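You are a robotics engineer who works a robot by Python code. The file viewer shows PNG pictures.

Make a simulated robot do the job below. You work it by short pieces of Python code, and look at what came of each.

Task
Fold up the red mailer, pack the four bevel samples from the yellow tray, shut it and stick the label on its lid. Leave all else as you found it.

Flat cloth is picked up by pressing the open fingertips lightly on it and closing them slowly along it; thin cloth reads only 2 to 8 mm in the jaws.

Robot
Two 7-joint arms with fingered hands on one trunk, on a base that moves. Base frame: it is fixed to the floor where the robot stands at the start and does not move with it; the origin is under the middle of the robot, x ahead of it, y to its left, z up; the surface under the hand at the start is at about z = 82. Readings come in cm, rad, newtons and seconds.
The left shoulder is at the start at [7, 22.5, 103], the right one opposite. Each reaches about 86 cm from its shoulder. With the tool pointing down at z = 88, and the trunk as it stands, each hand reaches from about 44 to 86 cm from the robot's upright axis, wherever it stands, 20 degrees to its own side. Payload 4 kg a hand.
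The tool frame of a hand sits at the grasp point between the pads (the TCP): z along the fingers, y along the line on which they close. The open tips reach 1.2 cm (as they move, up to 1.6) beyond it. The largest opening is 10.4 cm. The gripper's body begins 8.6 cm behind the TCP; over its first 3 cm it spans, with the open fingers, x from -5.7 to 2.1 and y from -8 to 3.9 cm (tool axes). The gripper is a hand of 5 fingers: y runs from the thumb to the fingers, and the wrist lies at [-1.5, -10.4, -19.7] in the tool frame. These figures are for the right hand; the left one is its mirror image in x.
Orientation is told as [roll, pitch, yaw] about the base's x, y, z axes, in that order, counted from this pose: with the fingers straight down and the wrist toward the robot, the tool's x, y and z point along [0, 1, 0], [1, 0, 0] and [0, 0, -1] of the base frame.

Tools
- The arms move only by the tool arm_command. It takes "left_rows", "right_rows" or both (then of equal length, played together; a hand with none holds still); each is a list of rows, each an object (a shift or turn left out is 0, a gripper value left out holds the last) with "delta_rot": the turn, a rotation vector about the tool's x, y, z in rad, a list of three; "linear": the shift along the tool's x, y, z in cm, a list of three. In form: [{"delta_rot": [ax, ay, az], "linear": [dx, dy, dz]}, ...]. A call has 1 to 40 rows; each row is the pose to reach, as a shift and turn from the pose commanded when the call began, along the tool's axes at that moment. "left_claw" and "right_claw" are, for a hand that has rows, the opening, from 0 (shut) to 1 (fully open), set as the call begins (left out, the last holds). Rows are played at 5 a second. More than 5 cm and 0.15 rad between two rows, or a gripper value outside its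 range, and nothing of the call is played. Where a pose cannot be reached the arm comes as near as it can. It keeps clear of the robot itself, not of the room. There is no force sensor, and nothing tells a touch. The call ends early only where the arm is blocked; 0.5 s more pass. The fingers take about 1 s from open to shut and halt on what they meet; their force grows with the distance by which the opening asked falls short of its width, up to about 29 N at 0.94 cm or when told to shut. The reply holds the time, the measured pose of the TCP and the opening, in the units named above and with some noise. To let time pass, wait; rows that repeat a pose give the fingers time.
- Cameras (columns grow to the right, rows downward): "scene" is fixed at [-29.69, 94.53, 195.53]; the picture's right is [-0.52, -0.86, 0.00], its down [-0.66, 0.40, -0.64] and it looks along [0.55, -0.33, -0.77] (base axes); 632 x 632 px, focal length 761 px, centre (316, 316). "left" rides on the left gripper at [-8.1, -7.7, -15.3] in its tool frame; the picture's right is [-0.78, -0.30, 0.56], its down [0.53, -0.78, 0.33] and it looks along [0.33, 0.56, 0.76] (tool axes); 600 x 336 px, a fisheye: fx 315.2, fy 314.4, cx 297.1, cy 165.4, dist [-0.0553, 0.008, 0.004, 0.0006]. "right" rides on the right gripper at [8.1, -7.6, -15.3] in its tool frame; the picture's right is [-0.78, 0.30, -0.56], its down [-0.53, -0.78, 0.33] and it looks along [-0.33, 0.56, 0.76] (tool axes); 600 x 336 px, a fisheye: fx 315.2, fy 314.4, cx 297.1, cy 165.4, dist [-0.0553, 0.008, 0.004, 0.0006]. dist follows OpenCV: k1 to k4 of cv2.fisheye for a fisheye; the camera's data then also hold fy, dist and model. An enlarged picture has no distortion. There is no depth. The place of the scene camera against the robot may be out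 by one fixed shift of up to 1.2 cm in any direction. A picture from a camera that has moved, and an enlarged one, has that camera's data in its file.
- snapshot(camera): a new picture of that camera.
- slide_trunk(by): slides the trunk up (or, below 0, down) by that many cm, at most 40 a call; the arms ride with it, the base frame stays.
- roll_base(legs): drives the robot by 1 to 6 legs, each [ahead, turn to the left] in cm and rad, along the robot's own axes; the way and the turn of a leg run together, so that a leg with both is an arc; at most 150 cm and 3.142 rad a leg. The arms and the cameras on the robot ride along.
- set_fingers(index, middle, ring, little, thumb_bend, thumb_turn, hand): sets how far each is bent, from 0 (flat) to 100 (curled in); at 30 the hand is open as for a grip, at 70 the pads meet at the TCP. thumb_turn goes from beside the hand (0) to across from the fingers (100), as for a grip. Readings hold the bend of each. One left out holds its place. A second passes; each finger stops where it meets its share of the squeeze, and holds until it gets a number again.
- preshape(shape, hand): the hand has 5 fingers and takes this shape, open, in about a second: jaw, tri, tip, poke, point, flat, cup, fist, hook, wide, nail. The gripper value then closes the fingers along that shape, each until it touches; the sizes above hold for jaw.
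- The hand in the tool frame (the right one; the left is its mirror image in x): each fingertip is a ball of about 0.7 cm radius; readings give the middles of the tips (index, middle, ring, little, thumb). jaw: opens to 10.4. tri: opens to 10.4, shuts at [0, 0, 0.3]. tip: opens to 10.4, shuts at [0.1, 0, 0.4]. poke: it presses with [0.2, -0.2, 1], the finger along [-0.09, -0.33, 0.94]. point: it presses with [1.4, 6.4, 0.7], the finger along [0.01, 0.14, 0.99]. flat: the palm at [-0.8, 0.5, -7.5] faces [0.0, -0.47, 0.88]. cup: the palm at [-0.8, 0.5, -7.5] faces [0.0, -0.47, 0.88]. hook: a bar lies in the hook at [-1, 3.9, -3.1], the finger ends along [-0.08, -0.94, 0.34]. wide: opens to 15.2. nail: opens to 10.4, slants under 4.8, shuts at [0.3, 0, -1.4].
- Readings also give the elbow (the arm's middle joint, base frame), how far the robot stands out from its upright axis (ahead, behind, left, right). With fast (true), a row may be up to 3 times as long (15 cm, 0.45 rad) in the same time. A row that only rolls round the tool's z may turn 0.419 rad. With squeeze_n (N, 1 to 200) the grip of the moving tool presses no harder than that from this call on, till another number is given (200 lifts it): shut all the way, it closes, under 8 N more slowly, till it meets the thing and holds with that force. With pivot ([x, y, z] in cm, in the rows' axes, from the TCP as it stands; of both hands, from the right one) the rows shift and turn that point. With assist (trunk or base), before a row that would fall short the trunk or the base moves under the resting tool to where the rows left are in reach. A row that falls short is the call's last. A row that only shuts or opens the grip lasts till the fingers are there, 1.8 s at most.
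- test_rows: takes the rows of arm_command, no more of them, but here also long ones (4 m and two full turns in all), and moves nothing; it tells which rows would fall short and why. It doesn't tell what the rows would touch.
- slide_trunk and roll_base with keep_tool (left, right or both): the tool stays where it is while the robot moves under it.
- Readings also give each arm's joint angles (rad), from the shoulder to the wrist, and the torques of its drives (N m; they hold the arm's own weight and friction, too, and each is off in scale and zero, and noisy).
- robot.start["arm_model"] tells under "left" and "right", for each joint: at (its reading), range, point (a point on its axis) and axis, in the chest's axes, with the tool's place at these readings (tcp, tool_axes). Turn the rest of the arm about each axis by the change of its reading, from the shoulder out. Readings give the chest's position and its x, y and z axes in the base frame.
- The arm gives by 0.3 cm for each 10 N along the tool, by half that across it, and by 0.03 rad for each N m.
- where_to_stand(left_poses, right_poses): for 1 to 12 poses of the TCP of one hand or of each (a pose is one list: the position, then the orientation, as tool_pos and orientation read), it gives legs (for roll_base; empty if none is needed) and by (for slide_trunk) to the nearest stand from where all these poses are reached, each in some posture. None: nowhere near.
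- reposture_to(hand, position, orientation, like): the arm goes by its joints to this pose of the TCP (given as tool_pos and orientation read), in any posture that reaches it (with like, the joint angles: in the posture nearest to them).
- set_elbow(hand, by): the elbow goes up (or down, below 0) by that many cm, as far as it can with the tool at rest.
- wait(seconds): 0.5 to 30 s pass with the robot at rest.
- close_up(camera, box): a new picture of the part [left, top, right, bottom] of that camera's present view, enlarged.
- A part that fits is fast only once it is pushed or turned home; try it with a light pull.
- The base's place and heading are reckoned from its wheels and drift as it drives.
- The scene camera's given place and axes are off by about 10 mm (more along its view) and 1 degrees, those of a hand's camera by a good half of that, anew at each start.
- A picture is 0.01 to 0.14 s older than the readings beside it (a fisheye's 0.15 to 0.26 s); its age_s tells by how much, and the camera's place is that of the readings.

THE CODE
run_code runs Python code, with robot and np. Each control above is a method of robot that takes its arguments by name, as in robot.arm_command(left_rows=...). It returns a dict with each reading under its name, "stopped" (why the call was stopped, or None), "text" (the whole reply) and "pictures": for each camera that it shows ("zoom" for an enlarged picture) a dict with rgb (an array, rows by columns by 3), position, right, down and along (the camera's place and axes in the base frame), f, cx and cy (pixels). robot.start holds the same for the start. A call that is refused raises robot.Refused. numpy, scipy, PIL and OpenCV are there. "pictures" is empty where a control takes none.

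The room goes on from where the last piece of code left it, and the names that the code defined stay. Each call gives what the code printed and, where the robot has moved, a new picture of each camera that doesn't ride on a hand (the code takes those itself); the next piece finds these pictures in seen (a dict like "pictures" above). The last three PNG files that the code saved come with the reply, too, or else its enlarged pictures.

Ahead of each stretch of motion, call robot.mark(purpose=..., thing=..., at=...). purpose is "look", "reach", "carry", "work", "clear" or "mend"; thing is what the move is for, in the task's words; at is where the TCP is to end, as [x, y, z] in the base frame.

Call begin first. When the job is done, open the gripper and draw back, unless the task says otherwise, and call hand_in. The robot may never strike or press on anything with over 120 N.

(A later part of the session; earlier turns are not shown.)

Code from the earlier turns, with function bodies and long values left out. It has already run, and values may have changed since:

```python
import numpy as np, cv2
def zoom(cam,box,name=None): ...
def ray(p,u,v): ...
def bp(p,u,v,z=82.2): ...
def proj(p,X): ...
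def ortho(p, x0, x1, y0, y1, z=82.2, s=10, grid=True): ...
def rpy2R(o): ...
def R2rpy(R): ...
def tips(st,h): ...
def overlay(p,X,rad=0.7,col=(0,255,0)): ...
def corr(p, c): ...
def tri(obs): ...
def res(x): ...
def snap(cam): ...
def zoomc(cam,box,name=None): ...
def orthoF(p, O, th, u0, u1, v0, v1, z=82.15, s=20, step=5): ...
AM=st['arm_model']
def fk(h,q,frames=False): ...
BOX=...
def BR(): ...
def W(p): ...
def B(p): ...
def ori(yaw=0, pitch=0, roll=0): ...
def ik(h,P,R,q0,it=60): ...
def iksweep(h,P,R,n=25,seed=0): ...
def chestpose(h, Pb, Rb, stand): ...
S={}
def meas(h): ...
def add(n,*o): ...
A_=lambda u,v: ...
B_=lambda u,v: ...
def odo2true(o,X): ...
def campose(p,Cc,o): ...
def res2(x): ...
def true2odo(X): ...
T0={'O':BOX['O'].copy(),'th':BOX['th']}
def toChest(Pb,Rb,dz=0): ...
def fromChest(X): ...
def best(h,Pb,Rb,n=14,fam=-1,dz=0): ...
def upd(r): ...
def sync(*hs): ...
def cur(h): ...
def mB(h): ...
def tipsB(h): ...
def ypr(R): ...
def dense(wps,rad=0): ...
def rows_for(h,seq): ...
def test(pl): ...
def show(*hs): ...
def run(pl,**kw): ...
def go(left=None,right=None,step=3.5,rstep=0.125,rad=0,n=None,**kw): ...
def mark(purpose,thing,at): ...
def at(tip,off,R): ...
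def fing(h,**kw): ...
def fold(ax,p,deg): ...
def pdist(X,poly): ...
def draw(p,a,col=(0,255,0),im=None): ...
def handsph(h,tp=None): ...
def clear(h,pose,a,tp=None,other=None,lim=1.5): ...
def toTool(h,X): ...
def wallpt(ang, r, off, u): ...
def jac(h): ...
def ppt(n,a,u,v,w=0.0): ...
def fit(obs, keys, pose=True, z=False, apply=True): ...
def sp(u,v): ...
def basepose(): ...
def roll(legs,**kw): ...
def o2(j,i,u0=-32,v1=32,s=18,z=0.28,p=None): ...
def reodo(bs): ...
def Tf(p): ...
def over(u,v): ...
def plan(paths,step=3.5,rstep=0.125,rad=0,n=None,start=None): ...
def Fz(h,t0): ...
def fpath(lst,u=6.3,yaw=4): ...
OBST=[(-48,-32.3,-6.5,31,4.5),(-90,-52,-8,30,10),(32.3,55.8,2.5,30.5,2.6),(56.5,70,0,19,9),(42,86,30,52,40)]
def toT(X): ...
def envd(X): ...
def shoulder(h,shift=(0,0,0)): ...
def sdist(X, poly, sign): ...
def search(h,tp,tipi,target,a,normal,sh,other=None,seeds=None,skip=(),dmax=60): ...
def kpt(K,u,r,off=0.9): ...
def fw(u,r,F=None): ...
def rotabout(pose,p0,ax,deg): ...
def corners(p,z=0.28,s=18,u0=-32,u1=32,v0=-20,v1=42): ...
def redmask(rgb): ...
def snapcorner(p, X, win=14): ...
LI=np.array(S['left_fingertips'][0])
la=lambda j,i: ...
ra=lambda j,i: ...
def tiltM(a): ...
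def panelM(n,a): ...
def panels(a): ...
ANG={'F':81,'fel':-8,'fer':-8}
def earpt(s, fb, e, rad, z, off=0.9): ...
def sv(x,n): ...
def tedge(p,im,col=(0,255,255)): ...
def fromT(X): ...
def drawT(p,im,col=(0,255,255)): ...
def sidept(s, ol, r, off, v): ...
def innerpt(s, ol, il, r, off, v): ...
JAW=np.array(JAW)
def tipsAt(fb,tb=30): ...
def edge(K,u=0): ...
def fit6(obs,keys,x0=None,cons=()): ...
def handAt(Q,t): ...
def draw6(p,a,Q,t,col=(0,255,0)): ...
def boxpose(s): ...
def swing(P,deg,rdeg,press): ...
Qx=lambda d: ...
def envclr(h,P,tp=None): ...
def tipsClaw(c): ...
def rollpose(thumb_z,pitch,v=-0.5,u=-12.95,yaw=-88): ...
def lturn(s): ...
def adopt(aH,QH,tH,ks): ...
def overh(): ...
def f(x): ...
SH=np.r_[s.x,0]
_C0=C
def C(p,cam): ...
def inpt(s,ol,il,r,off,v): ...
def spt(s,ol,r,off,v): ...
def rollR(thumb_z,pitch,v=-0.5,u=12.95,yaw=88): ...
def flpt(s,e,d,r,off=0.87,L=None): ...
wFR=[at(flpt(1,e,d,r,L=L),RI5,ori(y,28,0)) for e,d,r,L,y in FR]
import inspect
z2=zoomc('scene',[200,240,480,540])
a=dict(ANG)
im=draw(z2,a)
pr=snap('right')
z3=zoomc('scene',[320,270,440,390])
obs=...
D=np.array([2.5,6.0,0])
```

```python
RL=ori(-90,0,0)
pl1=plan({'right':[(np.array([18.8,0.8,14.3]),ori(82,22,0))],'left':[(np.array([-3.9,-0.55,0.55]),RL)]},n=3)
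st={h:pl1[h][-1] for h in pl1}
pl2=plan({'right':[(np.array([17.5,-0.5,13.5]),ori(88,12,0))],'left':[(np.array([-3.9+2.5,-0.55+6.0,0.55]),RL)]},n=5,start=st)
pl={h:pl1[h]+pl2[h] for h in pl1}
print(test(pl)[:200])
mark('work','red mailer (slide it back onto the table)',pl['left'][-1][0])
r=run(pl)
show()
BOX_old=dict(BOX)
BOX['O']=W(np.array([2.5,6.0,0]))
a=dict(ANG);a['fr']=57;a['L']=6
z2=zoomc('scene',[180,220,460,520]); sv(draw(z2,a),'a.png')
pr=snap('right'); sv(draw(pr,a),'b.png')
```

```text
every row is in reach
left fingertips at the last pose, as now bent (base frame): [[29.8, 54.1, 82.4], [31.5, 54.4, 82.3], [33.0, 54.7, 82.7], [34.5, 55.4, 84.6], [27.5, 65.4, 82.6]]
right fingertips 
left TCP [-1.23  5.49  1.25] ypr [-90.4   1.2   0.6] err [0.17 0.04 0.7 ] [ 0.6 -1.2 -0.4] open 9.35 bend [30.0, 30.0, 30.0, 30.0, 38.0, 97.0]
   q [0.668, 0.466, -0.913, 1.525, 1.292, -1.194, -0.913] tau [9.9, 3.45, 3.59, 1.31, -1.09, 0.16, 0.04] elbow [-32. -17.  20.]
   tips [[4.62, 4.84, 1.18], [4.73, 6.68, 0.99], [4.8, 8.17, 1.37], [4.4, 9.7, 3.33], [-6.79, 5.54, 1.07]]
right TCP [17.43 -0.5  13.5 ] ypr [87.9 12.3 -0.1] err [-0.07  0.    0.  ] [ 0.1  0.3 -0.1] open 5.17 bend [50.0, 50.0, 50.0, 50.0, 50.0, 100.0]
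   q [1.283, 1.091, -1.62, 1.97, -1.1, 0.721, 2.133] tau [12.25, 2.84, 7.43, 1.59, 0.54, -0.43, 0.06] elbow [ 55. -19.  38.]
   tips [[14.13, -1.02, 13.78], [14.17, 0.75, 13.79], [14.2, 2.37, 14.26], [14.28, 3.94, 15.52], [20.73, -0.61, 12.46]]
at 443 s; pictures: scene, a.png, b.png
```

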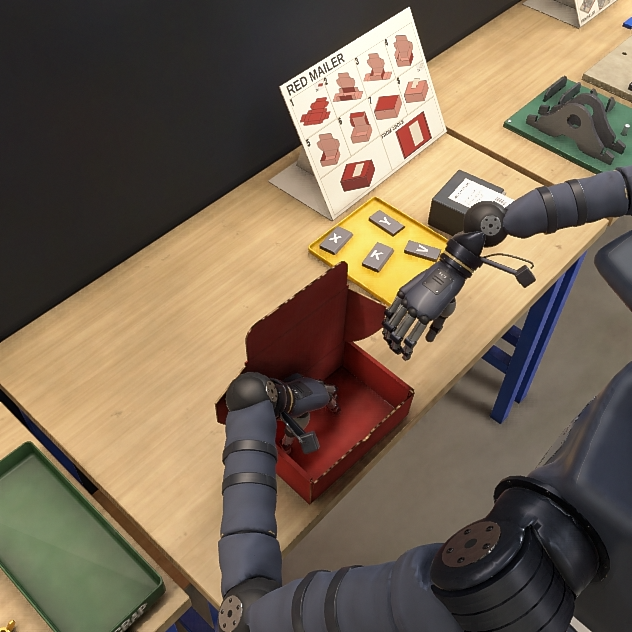

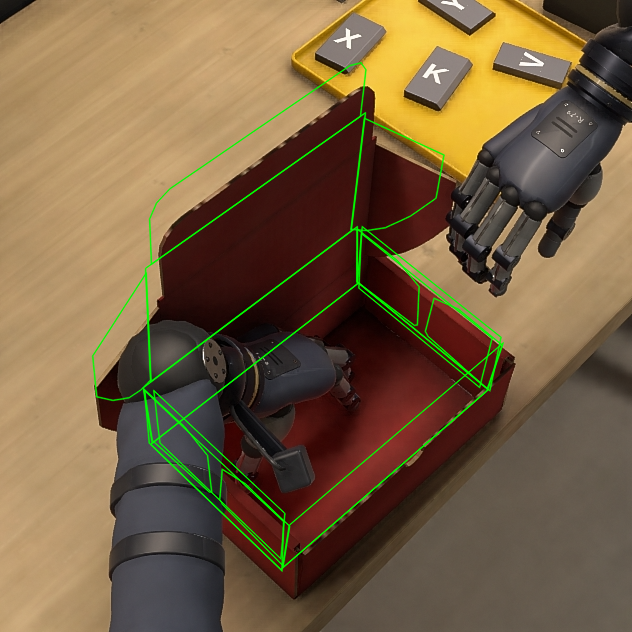

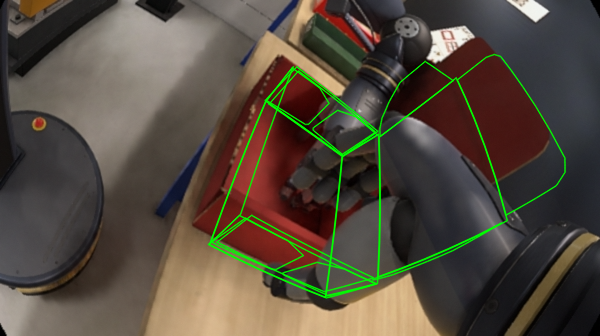

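```python
z3=zoomc('scene',[320,250,440,370]); sv(z3['rgb'],'a.png')
z4=zoomc('scene',[265,375,425,535]); sv(z4['rgb'],'b.png')
z5=zoomc('scene',[200,310,330,440]); sv(z5['rgb'],'c.png')
P0=panels({**{k:0 for k in ANG}})
print({k:P0[k].round(2).tolist() for k in('base','F','or','ol')})
```

```text
{'base': [[-12.0, -7.65, 0.14], [12.0, -7.65, 0.14], [12.0, 7.65, 0.14], [-12.0, 7.65, 0.14]], 'F': [[-11.85, -15.2, 0.14], [11.85, -15.2, 0.14], [11.85, -7.65, 0.14], [-11.85, -7.65, 0.14]], 'or': [[12.03, -7.8, 0.14], [19.75, -7.8, 0.14], [19.75, 7.8, 0.14], [12.03, 7.8, 0.14]], 'ol': [[-12.03, -7.8, 0.14], [-19.75, -7.8, 0.14], [-19.75, 7.8, 0.14], [-12.03, 7.8, 0.14]]}
at 446 s; pictures: a.png, b.png, c.png
```

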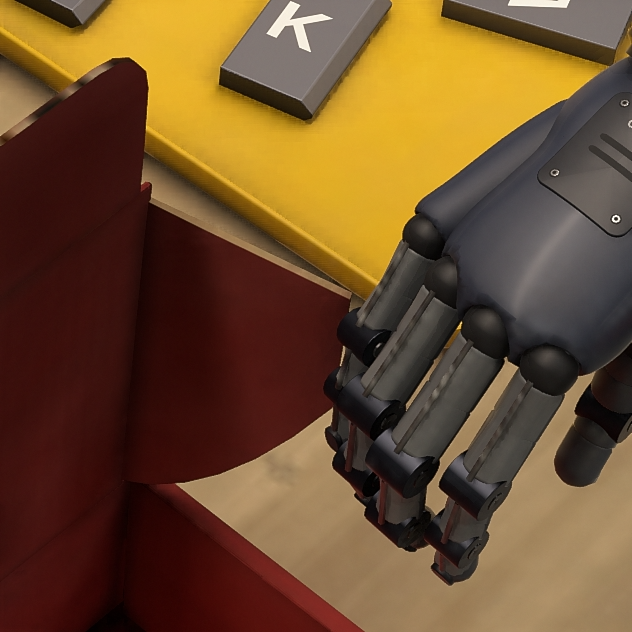

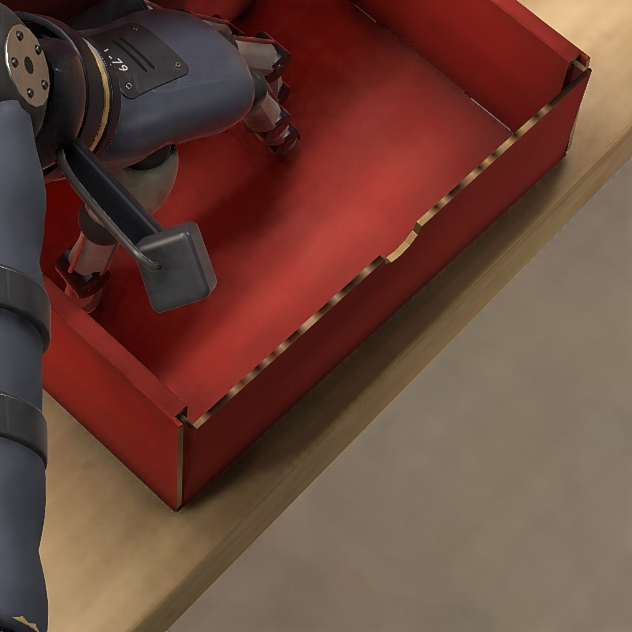

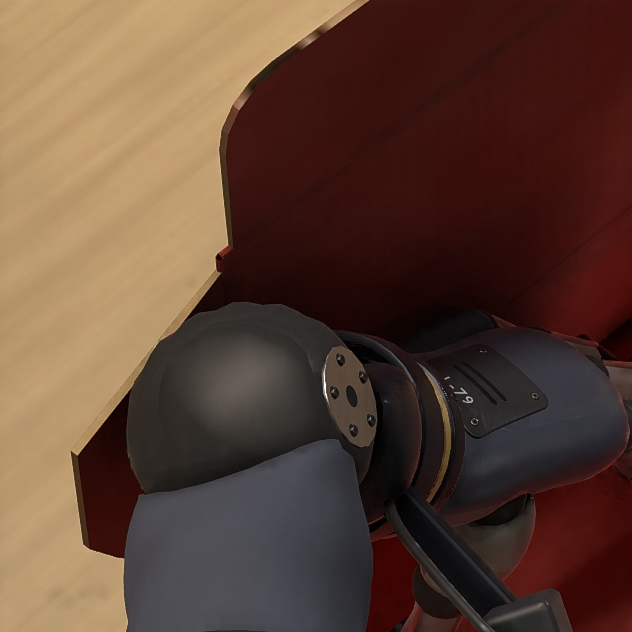

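```python
obs=[(z4,'ol',-12.03,-7.8,-0.14,178,510),(z4,'ol',-19.75,-7.8,-0.14,178,426),(z4,'F',11.85,-15.2,-0.14,591,70),(z4,'F',-11.85,-15.2,-0.14,197,427),(z4,'F',11.85,-7.65,-0.14,566,154),
(z3,'fr',11.05,29.6,0,151,201),(z3,'L',11.1,30.2,0,146,186),(z3,'fr',17.6,27.25,0,352,296),
(z5,'fl',-11.05,29.6,0,219,272),(z5,'fl',-17.6,27.25,0,75,454),(z5,'fl',-17.6,21.85,0,86,546),(z5,'L',-11.1,30.2,0,220,257)]
fit(obs,['L','fr','fl','F'])
print('box in T0',toT(np.zeros((1,3))).round(2), np.degrees(BOX['th']-T0['th']))
show()
print(clear('left',mB('left'),ANG,lim=1.5))
sv(draw(z2,ANG),'a.png');sv(draw(pr,ANG),'b.png')
```

```text
shift [-1.069 -2.195  0.   ] turn 1.3 {'L': 7.7, 'fr': 58.8, 'fl': 7.3, 'F': 86.2} res [0.15 0.19 0.04 0.05 0.38 0.11 0.17 0.17 0.15 0.14 0.11 0.08]
box in T0 [[ 4.13 -4.06  0.  ]] -0.6144005469995517
left TCP [-2.68  1.77  1.25] ypr [-91.7   1.2   0.6] err [0.17 0.04 0.7 ] [ 0.6 -1.2 -0.4] open 9.35 bend [30.0, 30.0, 30.0, 30.0, 38.0, 97.0]
   q [0.668, 0.466, -0.913, 1.525, 1.292, -1.194, -0.913] tau [9.9, 3.45, 3.59, 1.31, -1.09, 0.16, 0.04] elbow [-34. -20.  20.]
   tips [[3.17, 0.99, 1.18], [3.32, 2.83, 0.99], [3.42, 4.31, 1.37], [3.06, 5.85, 3.33], [-8.23, 1.95, 1.07]]
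right TCP [15.85 -4.64 13.5 ] ypr [86.6 12.3 -0.1] err [-0.07  0.01  0.  ] [ 0.1  0.3 -0.1] open 5.17 bend [50.0, 50.0, 50.0, 50.0, 50.0, 100.0]
   q [1.283, 1.091, -1.62, 1.97, -1.1, 0.721, 2.133] tau [12.25, 2.84, 7.43, 1.59, 0.54, -0.43, 0.06] elbow [ 53. -24.  38.]
   tips [[12.54, -5.08, 13.78], [12.62, -3.32, 13.79], [12.69, -1.7, 14.26], [12.8, -0.13, 15.52], [19.15, -4.83, 12.46]]
[('base', 'thumbT', -0.0), ('K', 'little', 1.0), ('L', 'palm', -0.5), ('T', 'wrist', 0.3), ('fl', 'wrist', -1.5), ('table', 'middleT', 0.3)]
at 446 s; pictures: a.png, b.png
```

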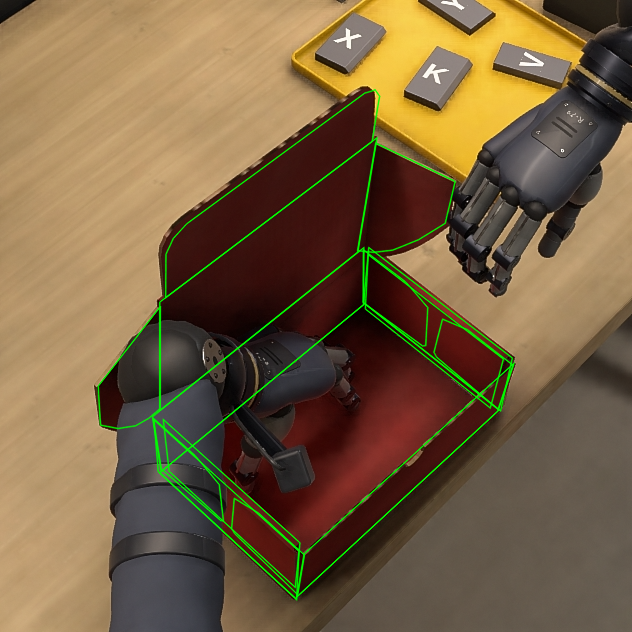

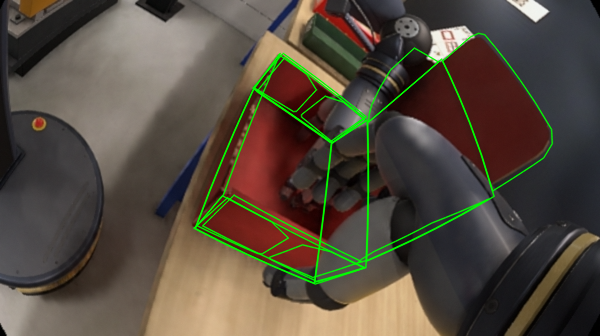

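```python
print(LI,JAW)
def mkFL(es=(10,30,54,78,102),Ls=(8,13,15,13,10),yaws=(-88,-87,-85,-82,-76),d=5.4,r=7.0):
    out=[]
    for e,L_,yw in zip(es,Ls,yaws):
        R=ori(yw,28,0);tip=flpt(-1,e,d,r,L=L_);P=at(tip,LI,R);out.append(P)
        a=dict(ANG);a['fl']=e;a['L']=L_
        print(e,P[0].round(1),clear('left',P,a,tp=JAW,other=(HR,JAW),lim=1.2),envclr('left',P,JAW))
    return out
HR=(np.array([-3.0,-1.5,-0.2]),ori(90,0,0))
wFL=mkFL()
pre=(wFL[0][0]+[0,1.5,0],wFL[0][1])
wL=[(np.array([-3.0,-0.3,5.]),ori(-91,0,0)),(np.array([-4.0,-1.5,11.5]),ori(-90,0,0)),(np.array([-24.0,-1.0,12.5]),ori(-90,15,0)),(np.array([-28.5,7.0,13.5]),ori(-88,26,0)),(pre[0]+[-3.2,0.4,0],pre[1]),pre]
pL=plan({'left':wL},rad=3)['left']
wRh=[(np.array([14,-4,13.]),ori(88,8,0)),(np.array([-2.0,-2.0,11.5]),ori(90,0,0)),(np.array([-3.0,-1.5,6.]),ori(90,0,0)),(np.array([-3.0,-1.5,2.0]),ori(90,0,0))]
pR=plan({'right':wRh},rad=3)['right']
print(len(pL),len(pR))
pR=[cur('right')]*(len(pL)-len(pR))+pR
for a_,b_ in zip(pL,pR):
    print(a_[0].round(1),clear('left',a_,ANG,tp=JAW,other=(b_,JAW),lim=1.2),envclr('left',a_,JAW),'|',b_[0].round(1),clear('right',b_,ANG,tp=JAW,lim=1.2))
plS={'left':pL,'right':pR}
print(test(plS)[:300])
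```

```text
[-1.1   9.59 -2.36] [[ 0.57  5.81  0.29]
 [-1.12  5.88  0.36]
 [-2.8   5.9   0.  ]
 [-4.26  5.68 -1.89]
 [-0.05 -5.89  0.19]]
10 [-23.7   8.5   8.4] [] ('thumbT', 4.7)
30 [-23.3   5.9   8. ] [] ('thumbT', 4.4)
54 [-22.1   3.5   7.5] [] ('thumbT', 3.9)
78 [-20.3   2.1   7.4] [] ('thumbT', 3.8)
102 [-18.    1.3   7.7] [] ('thumbT', 4.1)
16 10
[-2.9  1.2  1.6] [('base', 'thumbT', 0.3), ('L', 'wrist', -0.2), ('T', 'wrist', 0.3), ('fl', 'wrist', -1.1), ('table', 'middleT', 0.6)] ('middleT', 0.6) | [15.9 -4.6 13.5] []
[-3.   0.3  3.9] [('L', 'wrist', 0.7), ('T', 'wrist', 1.0), ('fl', 'wrist', 0.4)] ('middleT', 2.8) | [15.9 -4.6 13.5] []
[-3.3 -0.7  7.1] [] ('middleT', 6.0) | [15.9 -4.6 13.5] []
[-4.2 -1.3 10.2] [] ('middleT', 9.2) | [15.9 -4.6 13.5] []
[-7.  -1.4 11.7] [] ('thumbT', 10.5) | [15.9 -4.6 13.5] []
[-10.4  -1.3  11.8] [] ('thumbT', 10.4) | [15.9 -4.6 13.5] []
[-13.7  -1.3  12. ] [] ('thumbT', 10.4) | [14.9 -4.3 13.2] []
[-17.   -1.2  12.2] [] ('thumbT', 10.3) | [12.4 -3.8 12.9] []
[-20.3  -1.1  12.3] [] ('thumbT', 10.2) | [ 9.2 -3.4 12.5] []
[-23.5  -0.4  12.5] [] ('thumbT', 9.2) | [ 5.9 -3.  12.2] []
[-25.7   2.   12.9] [] ('thumbT', 7.9) | [ 2.7 -2.6 11.9] []
[-27.3   4.9  13.2] [] ('thumbT', 7.0) | [-0.5 -2.2 11.4] []
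[-28.    7.8  12. ] [] ('thumbT', 5.5) | [-2.5 -1.8  8.9] []
[-26.9   9.6   9.4] [] ('thumbT', 4.5) | [-2.9 -1.6  5.6] []
[-24.8  10.1   8.4] [] ('thumbT', 4.7) | [-3.  -1.5  3.2] []
[-23.7  10.    8.4] [] ('thumbT', 4.7) | [-3.  -1.5  2. ] [('base', 'middleT', 0.5), ('table', 'middleT', 0.9)]
every row is in reach
left fingertips at the last pose, as now bent (base frame): [[32.2, 76.9, 93.1], [33.9, 77.3, 93.0], [35.4, 77.9, 93.4], [36.6, 79.5, 95.0], [29.6, 86.8, 87.9]]
right fingertips at the last pose, as now bent (base frame): [[24.0, 62.0, 83.7], [25.7, 62.5, 83.7], [27.3, 63.0, 84
at 448 s; pictures: scene
```

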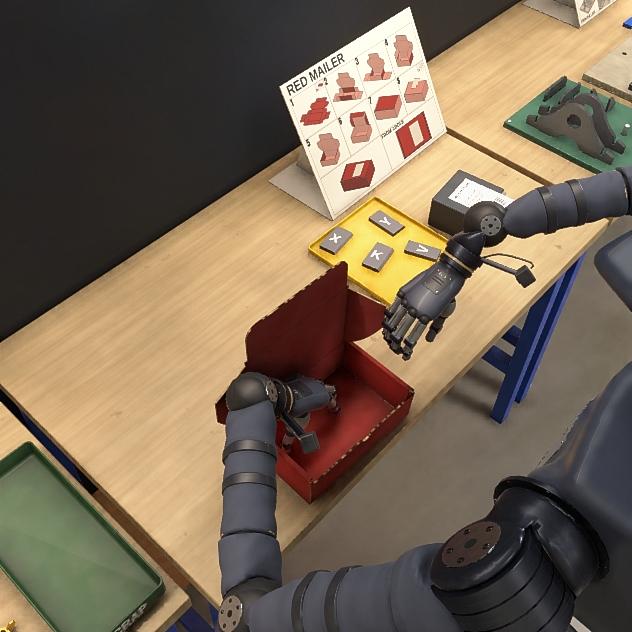

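```python
LIj=np.array([-0.57,5.81,0.29]);RIj=np.array([0.57,5.81,0.29])
def mkFL(es=(10,30,54,78,102),Ls=(8,13,15,13,10),yaws=(-88,-87,-85,-80,-72),d=5.4,r=7.0):
    out=[]
    for e,L_,yw in zip(es,Ls,yaws):
        R=ori(yw,28,0);tip=flpt(-1,e,d,r,L=L_);P=at(tip,LIj,R);out.append(P)
        a=dict(ANG);a['fl']=e;a['L']=L_
        print(e,P[0].round(1),clear('left',P,a,tp=JAW,other=(HR,JAW),lim=1.2),envclr('left',P,JAW))
    return out
wFL=mkFL()
pre=(wFL[0][0]+[0,1.7,0],wFL[0][1])
wL=[(np.array([-3.0,-0.3,5.]),ori(-91,0,0)),(np.array([-4.0,-1.5,11.5]),ori(-90,0,0)),(np.array([-24.5,-1.0,12.5]),ori(-90,15,0)),(np.array([-28.5,7.0,13.]),ori(-88,26,0)),(pre[0]+[-3.6,0.4,0],pre[1]),pre]
pL=plan({'left':wL},rad=3)['left']
pR=plan({'right':wRh},rad=3)['right']
pR=[cur('right')]*(len(pL)-len(pR))+pR
for a_,b_ in zip(pL,pR):
    print(a_[0].round(1),clear('left',a_,ANG,tp=JAW,other=(b_,JAW),lim=1.5),envclr('left',a_,JAW),'|',b_[0].round(1),clear('right',b_,ANG,tp=JAW,lim=1.2))
plS={'left':pL,'right':pR}
print(test(plS)[:100])
```

```text
10 [-21.6   8.   12.5] [('fl', 'indexT', 0.0)] ('thumbT', 8.8)
30 [-21.2   5.5  12.1] [('fl', 'indexT', 0.0)] ('thumbT', 8.5)
54 [-20.    3.2  11.6] [('fl', 'indexT', 0.0)] ('thumbT', 8.0)
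78 [-18.1   1.7  11.6] [('fl', 'indexT', 0.0)] ('thumbT', 7.9)
102 [-15.7   0.9  11.8] [('fl', 'indexT', 0.0)] ('thumbT', 8.2)
[-2.9  1.3  1.6] [('base', 'thumbT', 0.3), ('K', 'little', 1.5), ('L', 'wrist', -0.2), ('T', 'wrist', 0.3), ('fl', 'wrist', -1.1), ('table', 'middleT', 0.5)] ('middleT', 0.5) | [15.9 -4.6 13.5] []
[-3.   0.3  3.9] [('L', 'wrist', 0.7), ('T', 'wrist', 0.9), ('fl', 'wrist', 0.3)] ('middleT', 2.8) | [15.9 -4.6 13.5] []
[-3.3 -0.6  7. ] [('L', 'palm', 1.4), ('il', 'thumbT', 1.3)] ('middleT', 5.9) | [15.9 -4.6 13.5] []
[-4.1 -1.2 10.1] [] ('middleT', 9.1) | [15.9 -4.6 13.5] []
[-6.8 -1.4 11.6] [] ('thumbT', 10.5) | [15.9 -4.6 13.5] []
[-10.1  -1.4  11.8] [] ('thumbT', 10.5) | [15.9 -4.6 13.5] []
[-13.4  -1.3  12. ] [] ('thumbT', 10.4) | [14.9 -4.3 13.2] []
[-16.6  -1.2  12.1] [] ('thumbT', 10.3) | [12.4 -3.8 12.9] []
[-19.9  -1.1  12.3] [] ('thumbT', 10.2) | [ 9.2 -3.4 12.5] []
[-23.2  -0.8  12.4] [] ('thumbT', 9.5) | [ 5.9 -3.  12.2] []
[-25.6   1.3  12.6] [] ('thumbT', 7.8) | [ 2.7 -2.6 11.9] []
[-27.1   4.2  12.8] [] ('thumbT', 6.9) | [-0.5 -2.2 11.4] []
[-27.5   7.4  12.8] [] ('thumbT', 6.5) | [-2.5 -1.8  8.9] []
[-25.1   9.5  12.6] [] ('thumbT', 7.8) | [-2.9 -1.6  5.6] []
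[-22.7   9.8  12.5] [] ('thumbT', 8.8) | [-3.  -1.5  3.2] []
[-21.6   9.7  12.5] [('fl', 'indexT', 1.4)] ('thumbT', 8.8) | [-3.  -1.5  2. ] [('base', 'middleT', 0.5), ('table', 'middleT', 0.9)]
every row is in reach
left fingertips at the last pose, as now bent (base frame): [[32.5, 74.8, 97.2
at 450 s; pictures: scene
```

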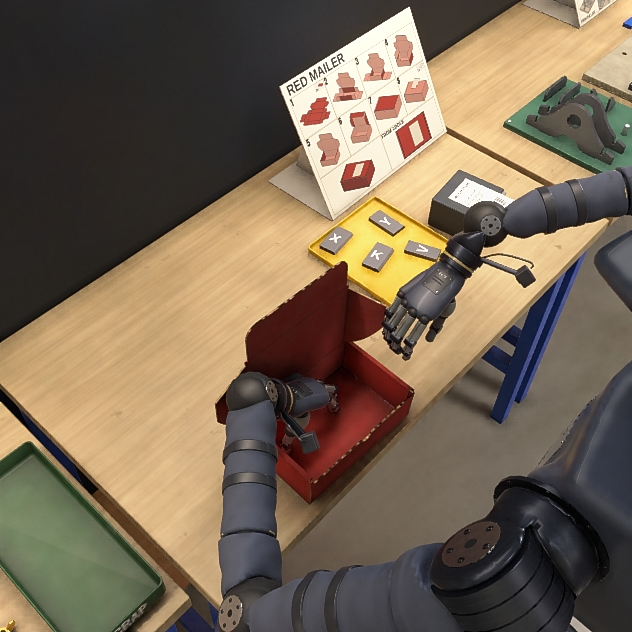

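```python
pR2=pR+[(np.array([-3.0,-1.5,0.9]),ori(90,0,0)),(np.array([-3.0,-1.5,-0.1]),ori(90,0,0))]
pL2=pL+[pL[-1]]*2
pL2[-3]=(pL[-1][0]+[-0.5,0.05,0],pL[-1][1]);pL2[-2]=(pL[-1][0]+[-0.2,0,0],pL[-1][1])
mark('reach','left side flap of the red mailer lid (right hand holds the box)',pL2[-1][0])
r=run({'left':pL2,'right':pR2},right_claw=1.0)
show()
z2=zoomc('scene',[180,220,460,520]); sv(draw(z2,ANG),'a.png')
pl_=snap('left'); sv(draw(pl_,ANG),'b.png')
```

```text
left TCP [-21.82   9.71  12.64] ypr [-87.9  27.8   0.3] err [-0.24  0.01  0.16] [0.2 0.2 0.1] open 10.4 bend [30.0, 30.0, 30.0, 30.0, 30.0, 97.0]
   q [0.74, 0.677, -0.508, 1.084, 1.951, -1.51, -1.487] tau [15.38, 5.43, 5.07, 4.96, 1.16, 0.08, 0.11] elbow [-41. -20.  25.]
   tips [[-16.52, 9.28, 15.2], [-16.44, 11.03, 15.05], [-16.58, 12.61, 15.42], [-17.87, 14.11, 16.98], [-27.01, 9.5, 9.71]]
right TCP [-3.38 -1.38  1.23] ypr [90.   1.9 -0.8] err [-0.38  0.12  1.33] [0.8 1.9 0. ] open 9.76 bend [31.0, 31.0, 30.0, 31.0, 34.0, 97.0]
   q [1.23, 0.361, -1.813, 1.524, -1.539, 0.581, 2.581] tau [6.58, 0.11, -2.29, -0.83, -0.86, 1.11, -0.16] elbow [ 34. -11.  32.]
   tips [[-9.06, -1.99, 1.13], [-9.22, -0.22, 0.99], [-9.38, 1.32, 1.48], [-8.98, 2.99, 3.33], [2.66, -1.39, 0.98]]
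at 456 s; pictures: scene, a.png, b.png
```

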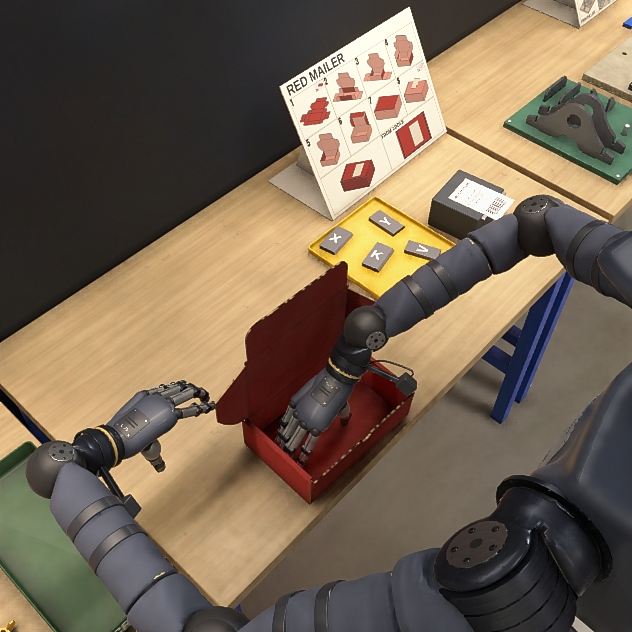

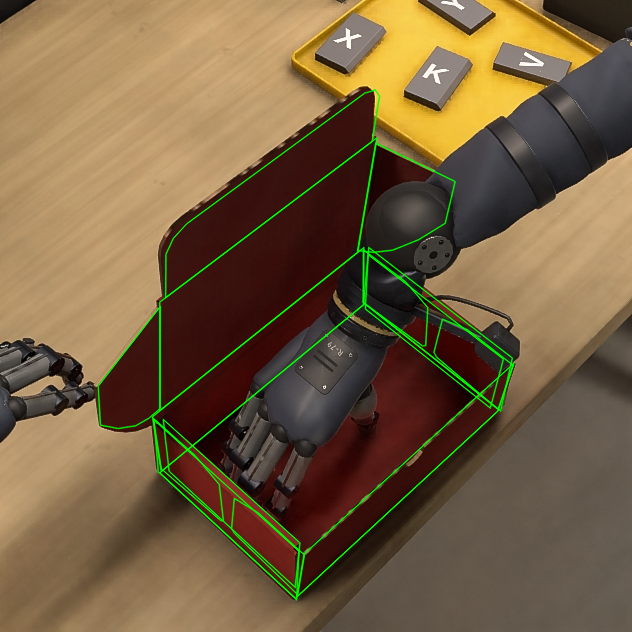

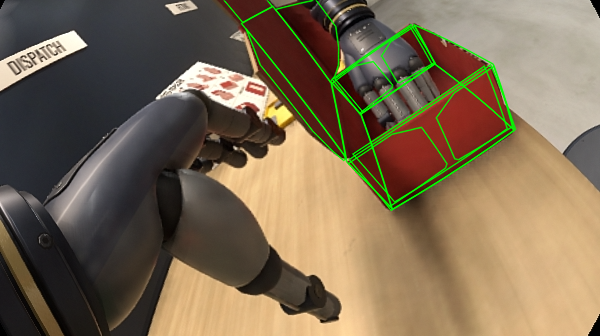

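```python
wFL=mkFL(d=5.15,es=(10,30,54,78,105))
mark('work','left side flap of the red mailer lid (fold)',wFL[-1][0])
r=go(left=wFL,step=1.9,rad=1)
show()
a=dict(ANG);a['fl']=105;a['L']=10
z2=zoomc('scene',[180,220,460,520]); sv(draw(z2,a),'a.png')
pl_=snap('left'); sv(draw(pl_,a),'b.png')
```

```text
10 [-21.3   8.   12.5] [('fl', 'indexT', 0.0)] ('thumbT', 8.8)
30 [-21.    5.6  12.1] [('fl', 'indexT', 0.0)] ('thumbT', 8.5)
54 [-19.9   3.4  11.6] [('fl', 'indexT', 0.0)] ('thumbT', 8.0)
78 [-18.    1.9  11.6] [('fl', 'indexT', 0.0)] ('thumbT', 8.0)
105 [-15.5   1.2  11.8] [('fl', 'middleT', 0.0)] ('thumbT', 8.2)
left TCP [-15.48   1.34  11.95] ypr [-71.9  28.    0.5] err [0.04 0.15 0.12] [0.5 0.2 0.1] open 10.27 bend [31.0, 30.0, 30.0, 30.0, 30.0, 97.0]
   q [0.286, 0.874, -0.417, 1.789, 1.848, -0.946, -1.093] tau [9.9, 6.01, 5.62, 4.74, 1.12, 0.35, 0.03] elbow [-46. -31.  23.]
   tips [[-10.32, 2.22, 14.37], [-10.79, 4.0, 14.34], [-11.24, 5.56, 14.76], [-12.9, 6.64, 16.32], [-20.41, -0.27, 9.0]]
right TCP [-3.29 -1.36  1.2 ] ypr [90.2  1.7 -0.7] err [-0.29  0.14  1.3 ] [0.7 1.7 0.2] open 9.57 bend [31.0, 30.0, 30.0, 31.0, 35.0, 97.0]
   q [1.23, 0.361, -1.815, 1.524, -1.536, 0.585, 2.578] tau [7.52, -0.11, -1.31, -0.62, -0.8, 0.76, 0.09] elbow [ 35. -11.  32.]
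   tips [[-8.97, -1.99, 1.08], [-9.2, -0.33, 0.99], [-9.3, 1.32, 1.42], [-8.91, 3.0, 3.27], [2.59, -1.33, 0.95]]
at 459 s; pictures: scene, a.png, b.png
```

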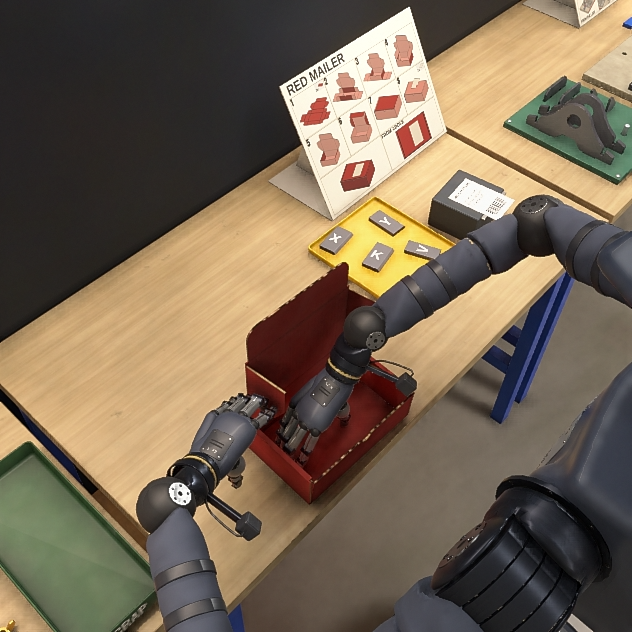

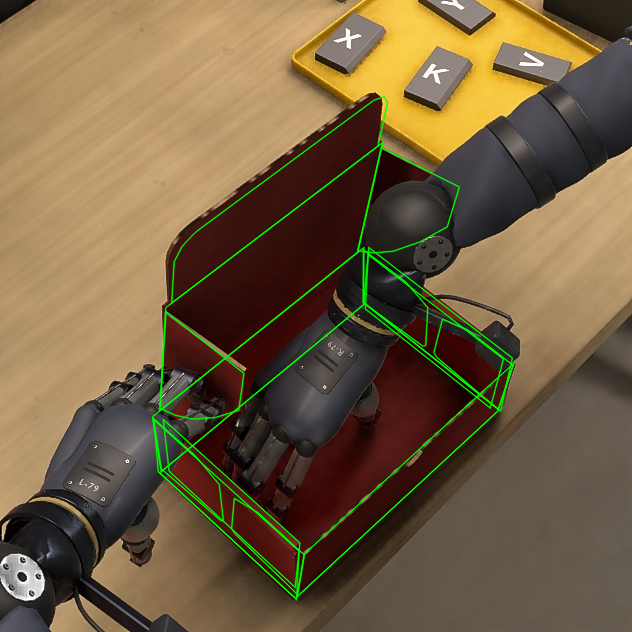

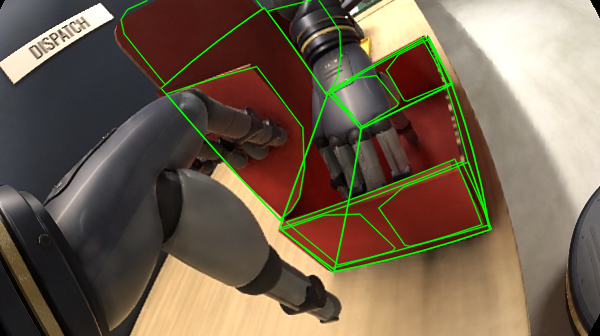

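```python
ANG['fl']=56;ANG['L']=8
zt=zoomc('scene',[305,190,455,340]); sv(zt['rgb'],'a.png')
zx=zoomc('scene',[312,200,412,300]); sv(zx['rgb'],'b.png')
print(OBST)
```

```text
[(-48.3, -32.3, -6.5, 28.3, 4.0), (-95, -57, -8, 26, 8), (32.3, 55.8, 2.5, 30.5, 2.6), (56.5, 70, 0, 19, 9), (42, 86, 30, 52, 40), (-90, -44, 30, 52, 35)]
at 461 s; pictures: a.png, b.png
```

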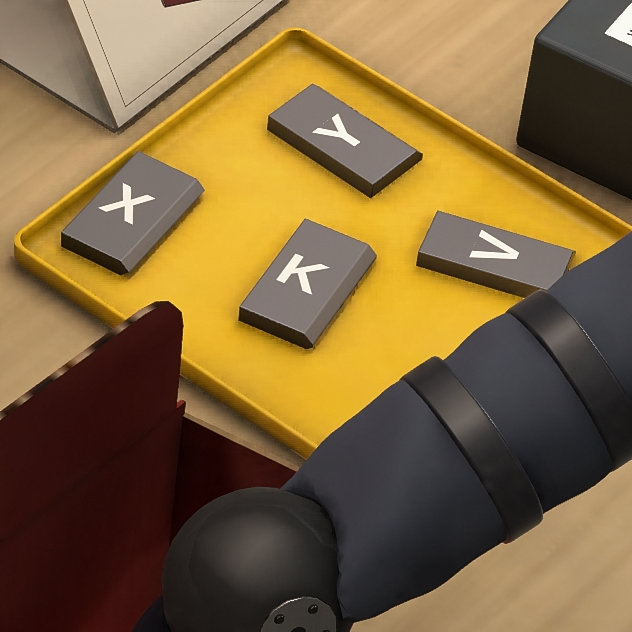

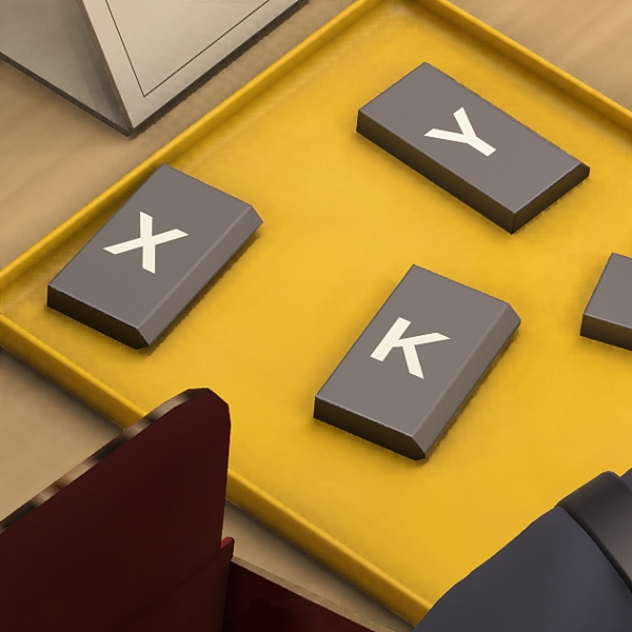

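```python
ZT=82.08
def bpB(p,x,y,z): return B(bp(p,x,y,ZT+z))
# thickness from vertical edges: find z_top so that top & bottom coincide (bottom at 0.3)
for nm,(t,b) in {'X':((48,288),(48,305)),'K':((314,398),(314,417)),'Y':((358,111),(357,130)),'Y2':((515,213),(513,233)),'V':((581,315),(580,335))}.items():
    Pb=bpB(zx,*b,0.3);zs=np.linspace(0.8,3,45);e=[np.linalg.norm(bpB(zx,*t,z)[:2]-Pb[:2]) for z in zs];print(nm,zs[np.argmin(e)].round(2),min(e).round(2))
zT=1.6
C={'X':[(48,288),(164,165),(253,206),(137,331)],'K':[(314,398),(413,265),(510,304),(413,439)],'Y':[(358,111),(425,63),(580,161),(515,213)]}
for n,c in C.items():
    P=np.array([bpB(zx,x,y,zT) for x,y in c]);print(n,P[:,:2].round(2).tolist(),np.linalg.norm(np.roll(P,-1,0)-P,axis=1).round(2))
print('X nose',bpB(zx,262,221,0.95).round(2),bpB(zx,149,345,0.95).round(2),'K nose',bpB(zx,520,320,0.95).round(2),bpB(zx,423,457,0.95).round(2),'Y nose',bpB(zx,589,170,0.9).round(2))
P=np.array([bpB(zt,x,y,zT) for x,y in [(418,252),(436,211),(563,247)]]);print('V',P.round(2))
sv(orthoF(zt,BOX['O'],BOX['th'],25,57,5,37,z=ZT+zT),'a.png')
```

```text
X 1.1 0.02
K 1.2 0.06
Y 1.2 0.04
Y2 1.25 0.03
V 1.2 0.07
X [[29.55, 30.82], [36.42, 32.12], [37.11, 28.71], [30.21, 27.44]] [6.99 3.47 7.02 3.44]
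K [[32.09, 21.41], [38.84, 23.16], [39.76, 19.76], [33.01, 18.0]] [6.97 3.53 6.97 3.54]
Y [[42.99, 29.32], [46.39, 29.31], [46.5, 22.49], [43.07, 22.4]] [3.39 6.82 3.43 6.92]
X nose [37.32 28.45  0.95] [30.51 27.15  0.95] K nose [39.97 19.42  0.95] [33.14 17.62  0.95] Y nose [47.   22.42  0.9 ]
V [[41.08 17.77  1.6 ]
 [43.87 18.98  1.6 ]
 [46.41 13.01  1.6 ]]
at 461 s; pictures: a.png
```

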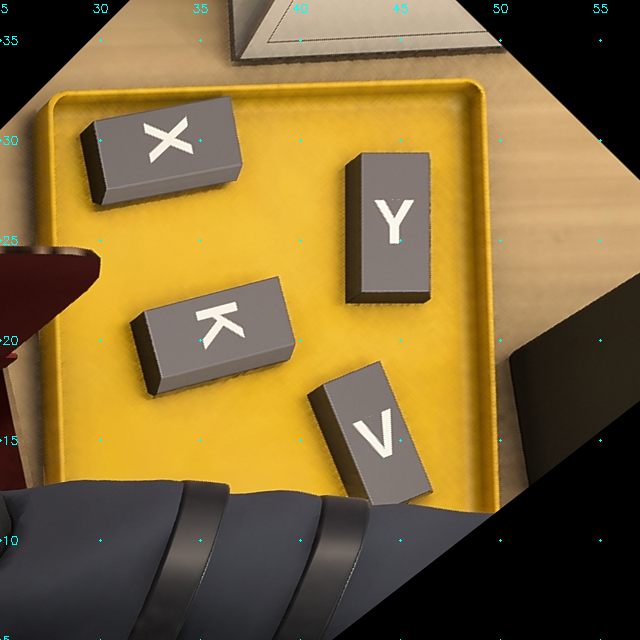

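```python
print(S['stands out'])
zr=zoomc('scene',[303,215,363,275]); sv(zr['rgb'],'a.png')
for c in(1,0.9,0.82,0.75,0.68,0.6): print(c,np.round(tipsClaw(c),2).tolist())
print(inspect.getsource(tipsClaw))
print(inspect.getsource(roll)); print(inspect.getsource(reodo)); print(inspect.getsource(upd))
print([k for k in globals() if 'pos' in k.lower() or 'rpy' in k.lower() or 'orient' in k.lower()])
```

```text
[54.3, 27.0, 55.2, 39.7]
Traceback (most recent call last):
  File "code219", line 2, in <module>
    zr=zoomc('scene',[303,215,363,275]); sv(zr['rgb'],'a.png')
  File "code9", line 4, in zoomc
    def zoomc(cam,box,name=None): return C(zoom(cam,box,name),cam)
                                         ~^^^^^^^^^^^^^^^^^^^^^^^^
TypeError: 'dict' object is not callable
at 463 s; pictures: 668_zoom.png
```

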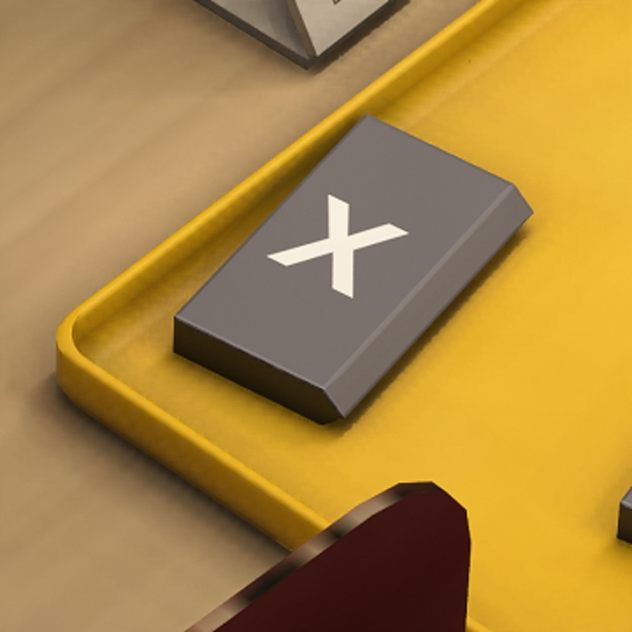

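```python
import linecache,re
CORN=C
ks=[k for k in linecache.cache if k.startswith('code')]
print(len(ks),ks[:5],ks[-3:])
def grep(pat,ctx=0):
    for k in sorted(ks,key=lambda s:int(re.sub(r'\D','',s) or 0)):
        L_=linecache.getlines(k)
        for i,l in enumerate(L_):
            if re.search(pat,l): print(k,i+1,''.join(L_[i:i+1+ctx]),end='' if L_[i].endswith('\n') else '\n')
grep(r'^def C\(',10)
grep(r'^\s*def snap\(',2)
```

```text
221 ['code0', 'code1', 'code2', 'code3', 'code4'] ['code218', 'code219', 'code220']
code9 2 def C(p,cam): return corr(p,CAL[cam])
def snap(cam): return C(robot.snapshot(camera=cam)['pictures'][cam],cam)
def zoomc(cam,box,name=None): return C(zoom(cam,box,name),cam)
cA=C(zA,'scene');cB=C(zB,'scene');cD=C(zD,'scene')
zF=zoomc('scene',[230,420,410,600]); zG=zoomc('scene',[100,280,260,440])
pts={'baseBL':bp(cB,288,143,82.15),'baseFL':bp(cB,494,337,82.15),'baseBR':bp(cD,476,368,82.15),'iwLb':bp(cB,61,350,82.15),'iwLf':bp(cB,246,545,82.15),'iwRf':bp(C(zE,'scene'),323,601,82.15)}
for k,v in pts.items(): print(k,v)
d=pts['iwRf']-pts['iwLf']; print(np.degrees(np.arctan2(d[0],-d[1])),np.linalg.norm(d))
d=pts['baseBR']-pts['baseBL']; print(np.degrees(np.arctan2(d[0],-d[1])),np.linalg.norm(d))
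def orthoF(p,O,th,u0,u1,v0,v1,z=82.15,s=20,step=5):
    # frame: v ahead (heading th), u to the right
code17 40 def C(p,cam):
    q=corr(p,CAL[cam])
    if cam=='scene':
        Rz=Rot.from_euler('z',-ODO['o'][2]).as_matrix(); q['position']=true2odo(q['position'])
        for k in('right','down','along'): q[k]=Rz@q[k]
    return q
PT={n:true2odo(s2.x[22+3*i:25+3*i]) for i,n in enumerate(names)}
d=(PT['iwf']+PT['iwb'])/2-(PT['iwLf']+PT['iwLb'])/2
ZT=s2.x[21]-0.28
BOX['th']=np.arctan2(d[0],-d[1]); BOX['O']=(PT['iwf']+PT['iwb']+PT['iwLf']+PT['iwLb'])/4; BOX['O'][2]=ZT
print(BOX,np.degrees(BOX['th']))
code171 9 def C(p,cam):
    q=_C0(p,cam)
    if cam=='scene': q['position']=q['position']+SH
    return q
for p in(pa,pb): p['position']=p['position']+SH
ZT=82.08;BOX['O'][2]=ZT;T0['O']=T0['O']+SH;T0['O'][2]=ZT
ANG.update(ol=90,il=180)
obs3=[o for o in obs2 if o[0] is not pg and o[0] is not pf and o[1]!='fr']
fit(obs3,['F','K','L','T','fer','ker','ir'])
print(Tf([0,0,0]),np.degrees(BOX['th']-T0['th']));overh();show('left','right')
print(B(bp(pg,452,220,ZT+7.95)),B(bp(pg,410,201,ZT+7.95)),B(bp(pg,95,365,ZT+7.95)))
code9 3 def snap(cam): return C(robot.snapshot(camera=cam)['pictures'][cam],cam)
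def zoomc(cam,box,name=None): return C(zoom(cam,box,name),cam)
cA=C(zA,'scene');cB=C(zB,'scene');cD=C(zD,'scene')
at 463 s; pictures: none, as the robot has not moved
```

```python
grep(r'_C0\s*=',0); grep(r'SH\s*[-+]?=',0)
def C(p,cam):
    q=_C0(p,cam)
    if cam=='scene': q['position']=q['position']+SH
    return q
zr=zoomc('scene',[303,215,363,275])
print(np.array(zr['position'])-np.array(zx['position']))
for c in(1,0.9,0.82,0.75,0.68,0.6): print(c,np.round(tipsClaw(c),2).tolist())
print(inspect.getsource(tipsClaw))
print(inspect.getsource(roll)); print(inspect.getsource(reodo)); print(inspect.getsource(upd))
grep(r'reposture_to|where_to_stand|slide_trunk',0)
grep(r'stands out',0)
print(robot.start.get('stands out'))
```

```text
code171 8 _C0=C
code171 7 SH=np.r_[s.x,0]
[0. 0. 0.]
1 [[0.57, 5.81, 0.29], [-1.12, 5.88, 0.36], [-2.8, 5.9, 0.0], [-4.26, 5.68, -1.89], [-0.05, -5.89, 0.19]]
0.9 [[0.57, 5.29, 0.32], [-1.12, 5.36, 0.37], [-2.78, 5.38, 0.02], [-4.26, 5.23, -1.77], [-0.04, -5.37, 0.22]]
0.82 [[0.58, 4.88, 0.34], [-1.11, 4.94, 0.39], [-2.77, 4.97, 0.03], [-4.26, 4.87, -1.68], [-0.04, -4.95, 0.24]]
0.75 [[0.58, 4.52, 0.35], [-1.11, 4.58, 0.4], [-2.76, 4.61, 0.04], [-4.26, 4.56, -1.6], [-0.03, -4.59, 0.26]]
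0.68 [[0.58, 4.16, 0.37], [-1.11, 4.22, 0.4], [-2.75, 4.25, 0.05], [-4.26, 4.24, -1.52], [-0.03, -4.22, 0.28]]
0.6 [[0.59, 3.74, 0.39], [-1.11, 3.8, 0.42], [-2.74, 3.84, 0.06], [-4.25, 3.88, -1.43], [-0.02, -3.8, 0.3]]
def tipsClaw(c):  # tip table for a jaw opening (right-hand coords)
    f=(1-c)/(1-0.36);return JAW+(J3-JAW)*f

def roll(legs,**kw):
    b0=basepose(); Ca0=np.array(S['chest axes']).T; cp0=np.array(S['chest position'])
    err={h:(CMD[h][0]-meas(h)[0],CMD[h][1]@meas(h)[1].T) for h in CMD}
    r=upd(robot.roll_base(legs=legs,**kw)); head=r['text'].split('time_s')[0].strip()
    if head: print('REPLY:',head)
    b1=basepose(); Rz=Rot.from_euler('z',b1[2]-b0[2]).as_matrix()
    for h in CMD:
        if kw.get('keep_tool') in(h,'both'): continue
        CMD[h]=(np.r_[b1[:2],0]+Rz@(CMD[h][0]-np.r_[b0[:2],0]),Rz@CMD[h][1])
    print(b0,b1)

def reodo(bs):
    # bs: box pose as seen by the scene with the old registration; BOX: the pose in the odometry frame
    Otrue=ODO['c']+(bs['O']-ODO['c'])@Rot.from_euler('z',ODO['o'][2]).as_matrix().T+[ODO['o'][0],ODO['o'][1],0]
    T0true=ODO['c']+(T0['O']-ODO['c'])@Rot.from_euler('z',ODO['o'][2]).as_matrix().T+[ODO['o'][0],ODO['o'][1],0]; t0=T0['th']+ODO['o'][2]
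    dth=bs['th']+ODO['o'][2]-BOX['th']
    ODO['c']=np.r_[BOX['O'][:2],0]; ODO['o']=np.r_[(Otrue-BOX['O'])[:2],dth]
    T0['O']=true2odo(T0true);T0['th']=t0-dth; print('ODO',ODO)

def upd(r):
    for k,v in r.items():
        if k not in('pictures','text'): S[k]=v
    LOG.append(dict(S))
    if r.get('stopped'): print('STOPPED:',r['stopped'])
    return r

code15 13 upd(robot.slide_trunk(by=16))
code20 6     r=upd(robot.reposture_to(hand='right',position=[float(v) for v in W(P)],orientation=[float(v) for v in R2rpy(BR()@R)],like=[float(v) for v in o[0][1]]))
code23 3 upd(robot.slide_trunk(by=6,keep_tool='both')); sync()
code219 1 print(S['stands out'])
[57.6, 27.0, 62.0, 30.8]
at 465 s; pictures: 669_zoom.png
```

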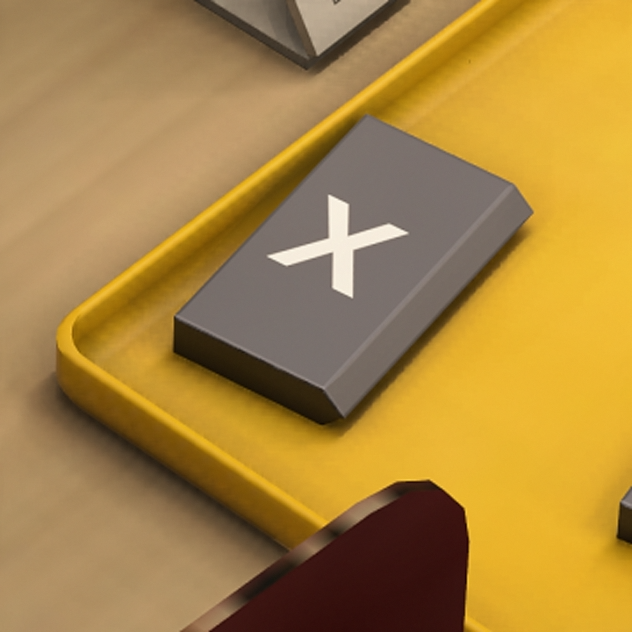

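```python
ps=snap('scene')
zb=zoomc('scene',[380,300,632,632]); sv(zb['rgb'],'a.png')
o=B(np.array(ps['position']));print(o)
def rayB(p,x,y): return B(np.array(p['position'])),ray(p,x,y)@BR()
def onU(p,x,y,u):
    o,d=rayB(p,x,y);return o+d*(u-o[0])/d[0]
for xy in[(632,368),(600,388),(570,425),(548,462),(533,480),(500,487)]: print(xy,onU(ps,*xy,1.2).round(1))
print('axis',B(np.r_[S['robot x, y, heading'][:2],82.08]).round(1), B(np.array(S['chest position'])).round(1))
# rim height
for zt_ in(0.9,1.0,1.1,1.2,1.3): print(zt_,bpB(zr,130,398,zt_).round(2),bpB(zr,270,491,zt_).round(2))
print('foot',bpB(zr,130,445,0).round(2),bpB(zr,270,537,0).round(2))
```

```text
[-51.271 -44.817 113.45 ]
(632, 368) [  1.2 -37.4  54.2]
(600, 388) [  1.2 -35.7  49. ]
(570, 425) [  1.2 -34.8  40.6]
(548, 462) [  1.2 -34.5  31.8]
(533, 480) [  1.2 -33.9  26.3]
(500, 487) [  1.2 -30.5  19.6]
axis [  1.1 -46.8   0. ] [  1.6 -47.2  43. ]
0.9 [27.95 30.46  0.9 ] [28.1  26.81  0.9 ]
1.0 [27.88 30.39  1.  ] [28.03 26.75  1.  ]
1.1 [27.81 30.32  1.1 ] [27.96 26.68  1.1 ]
1.2 [27.74 30.25  1.2 ] [27.89 26.62  1.2 ]
1.3 [27.67 30.19  1.3 ] [27.82 26.55  1.3 ]
foot [27.68 30.16  0.  ] [27.85 26.53  0.  ]
at 468 s; pictures: a.png
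```

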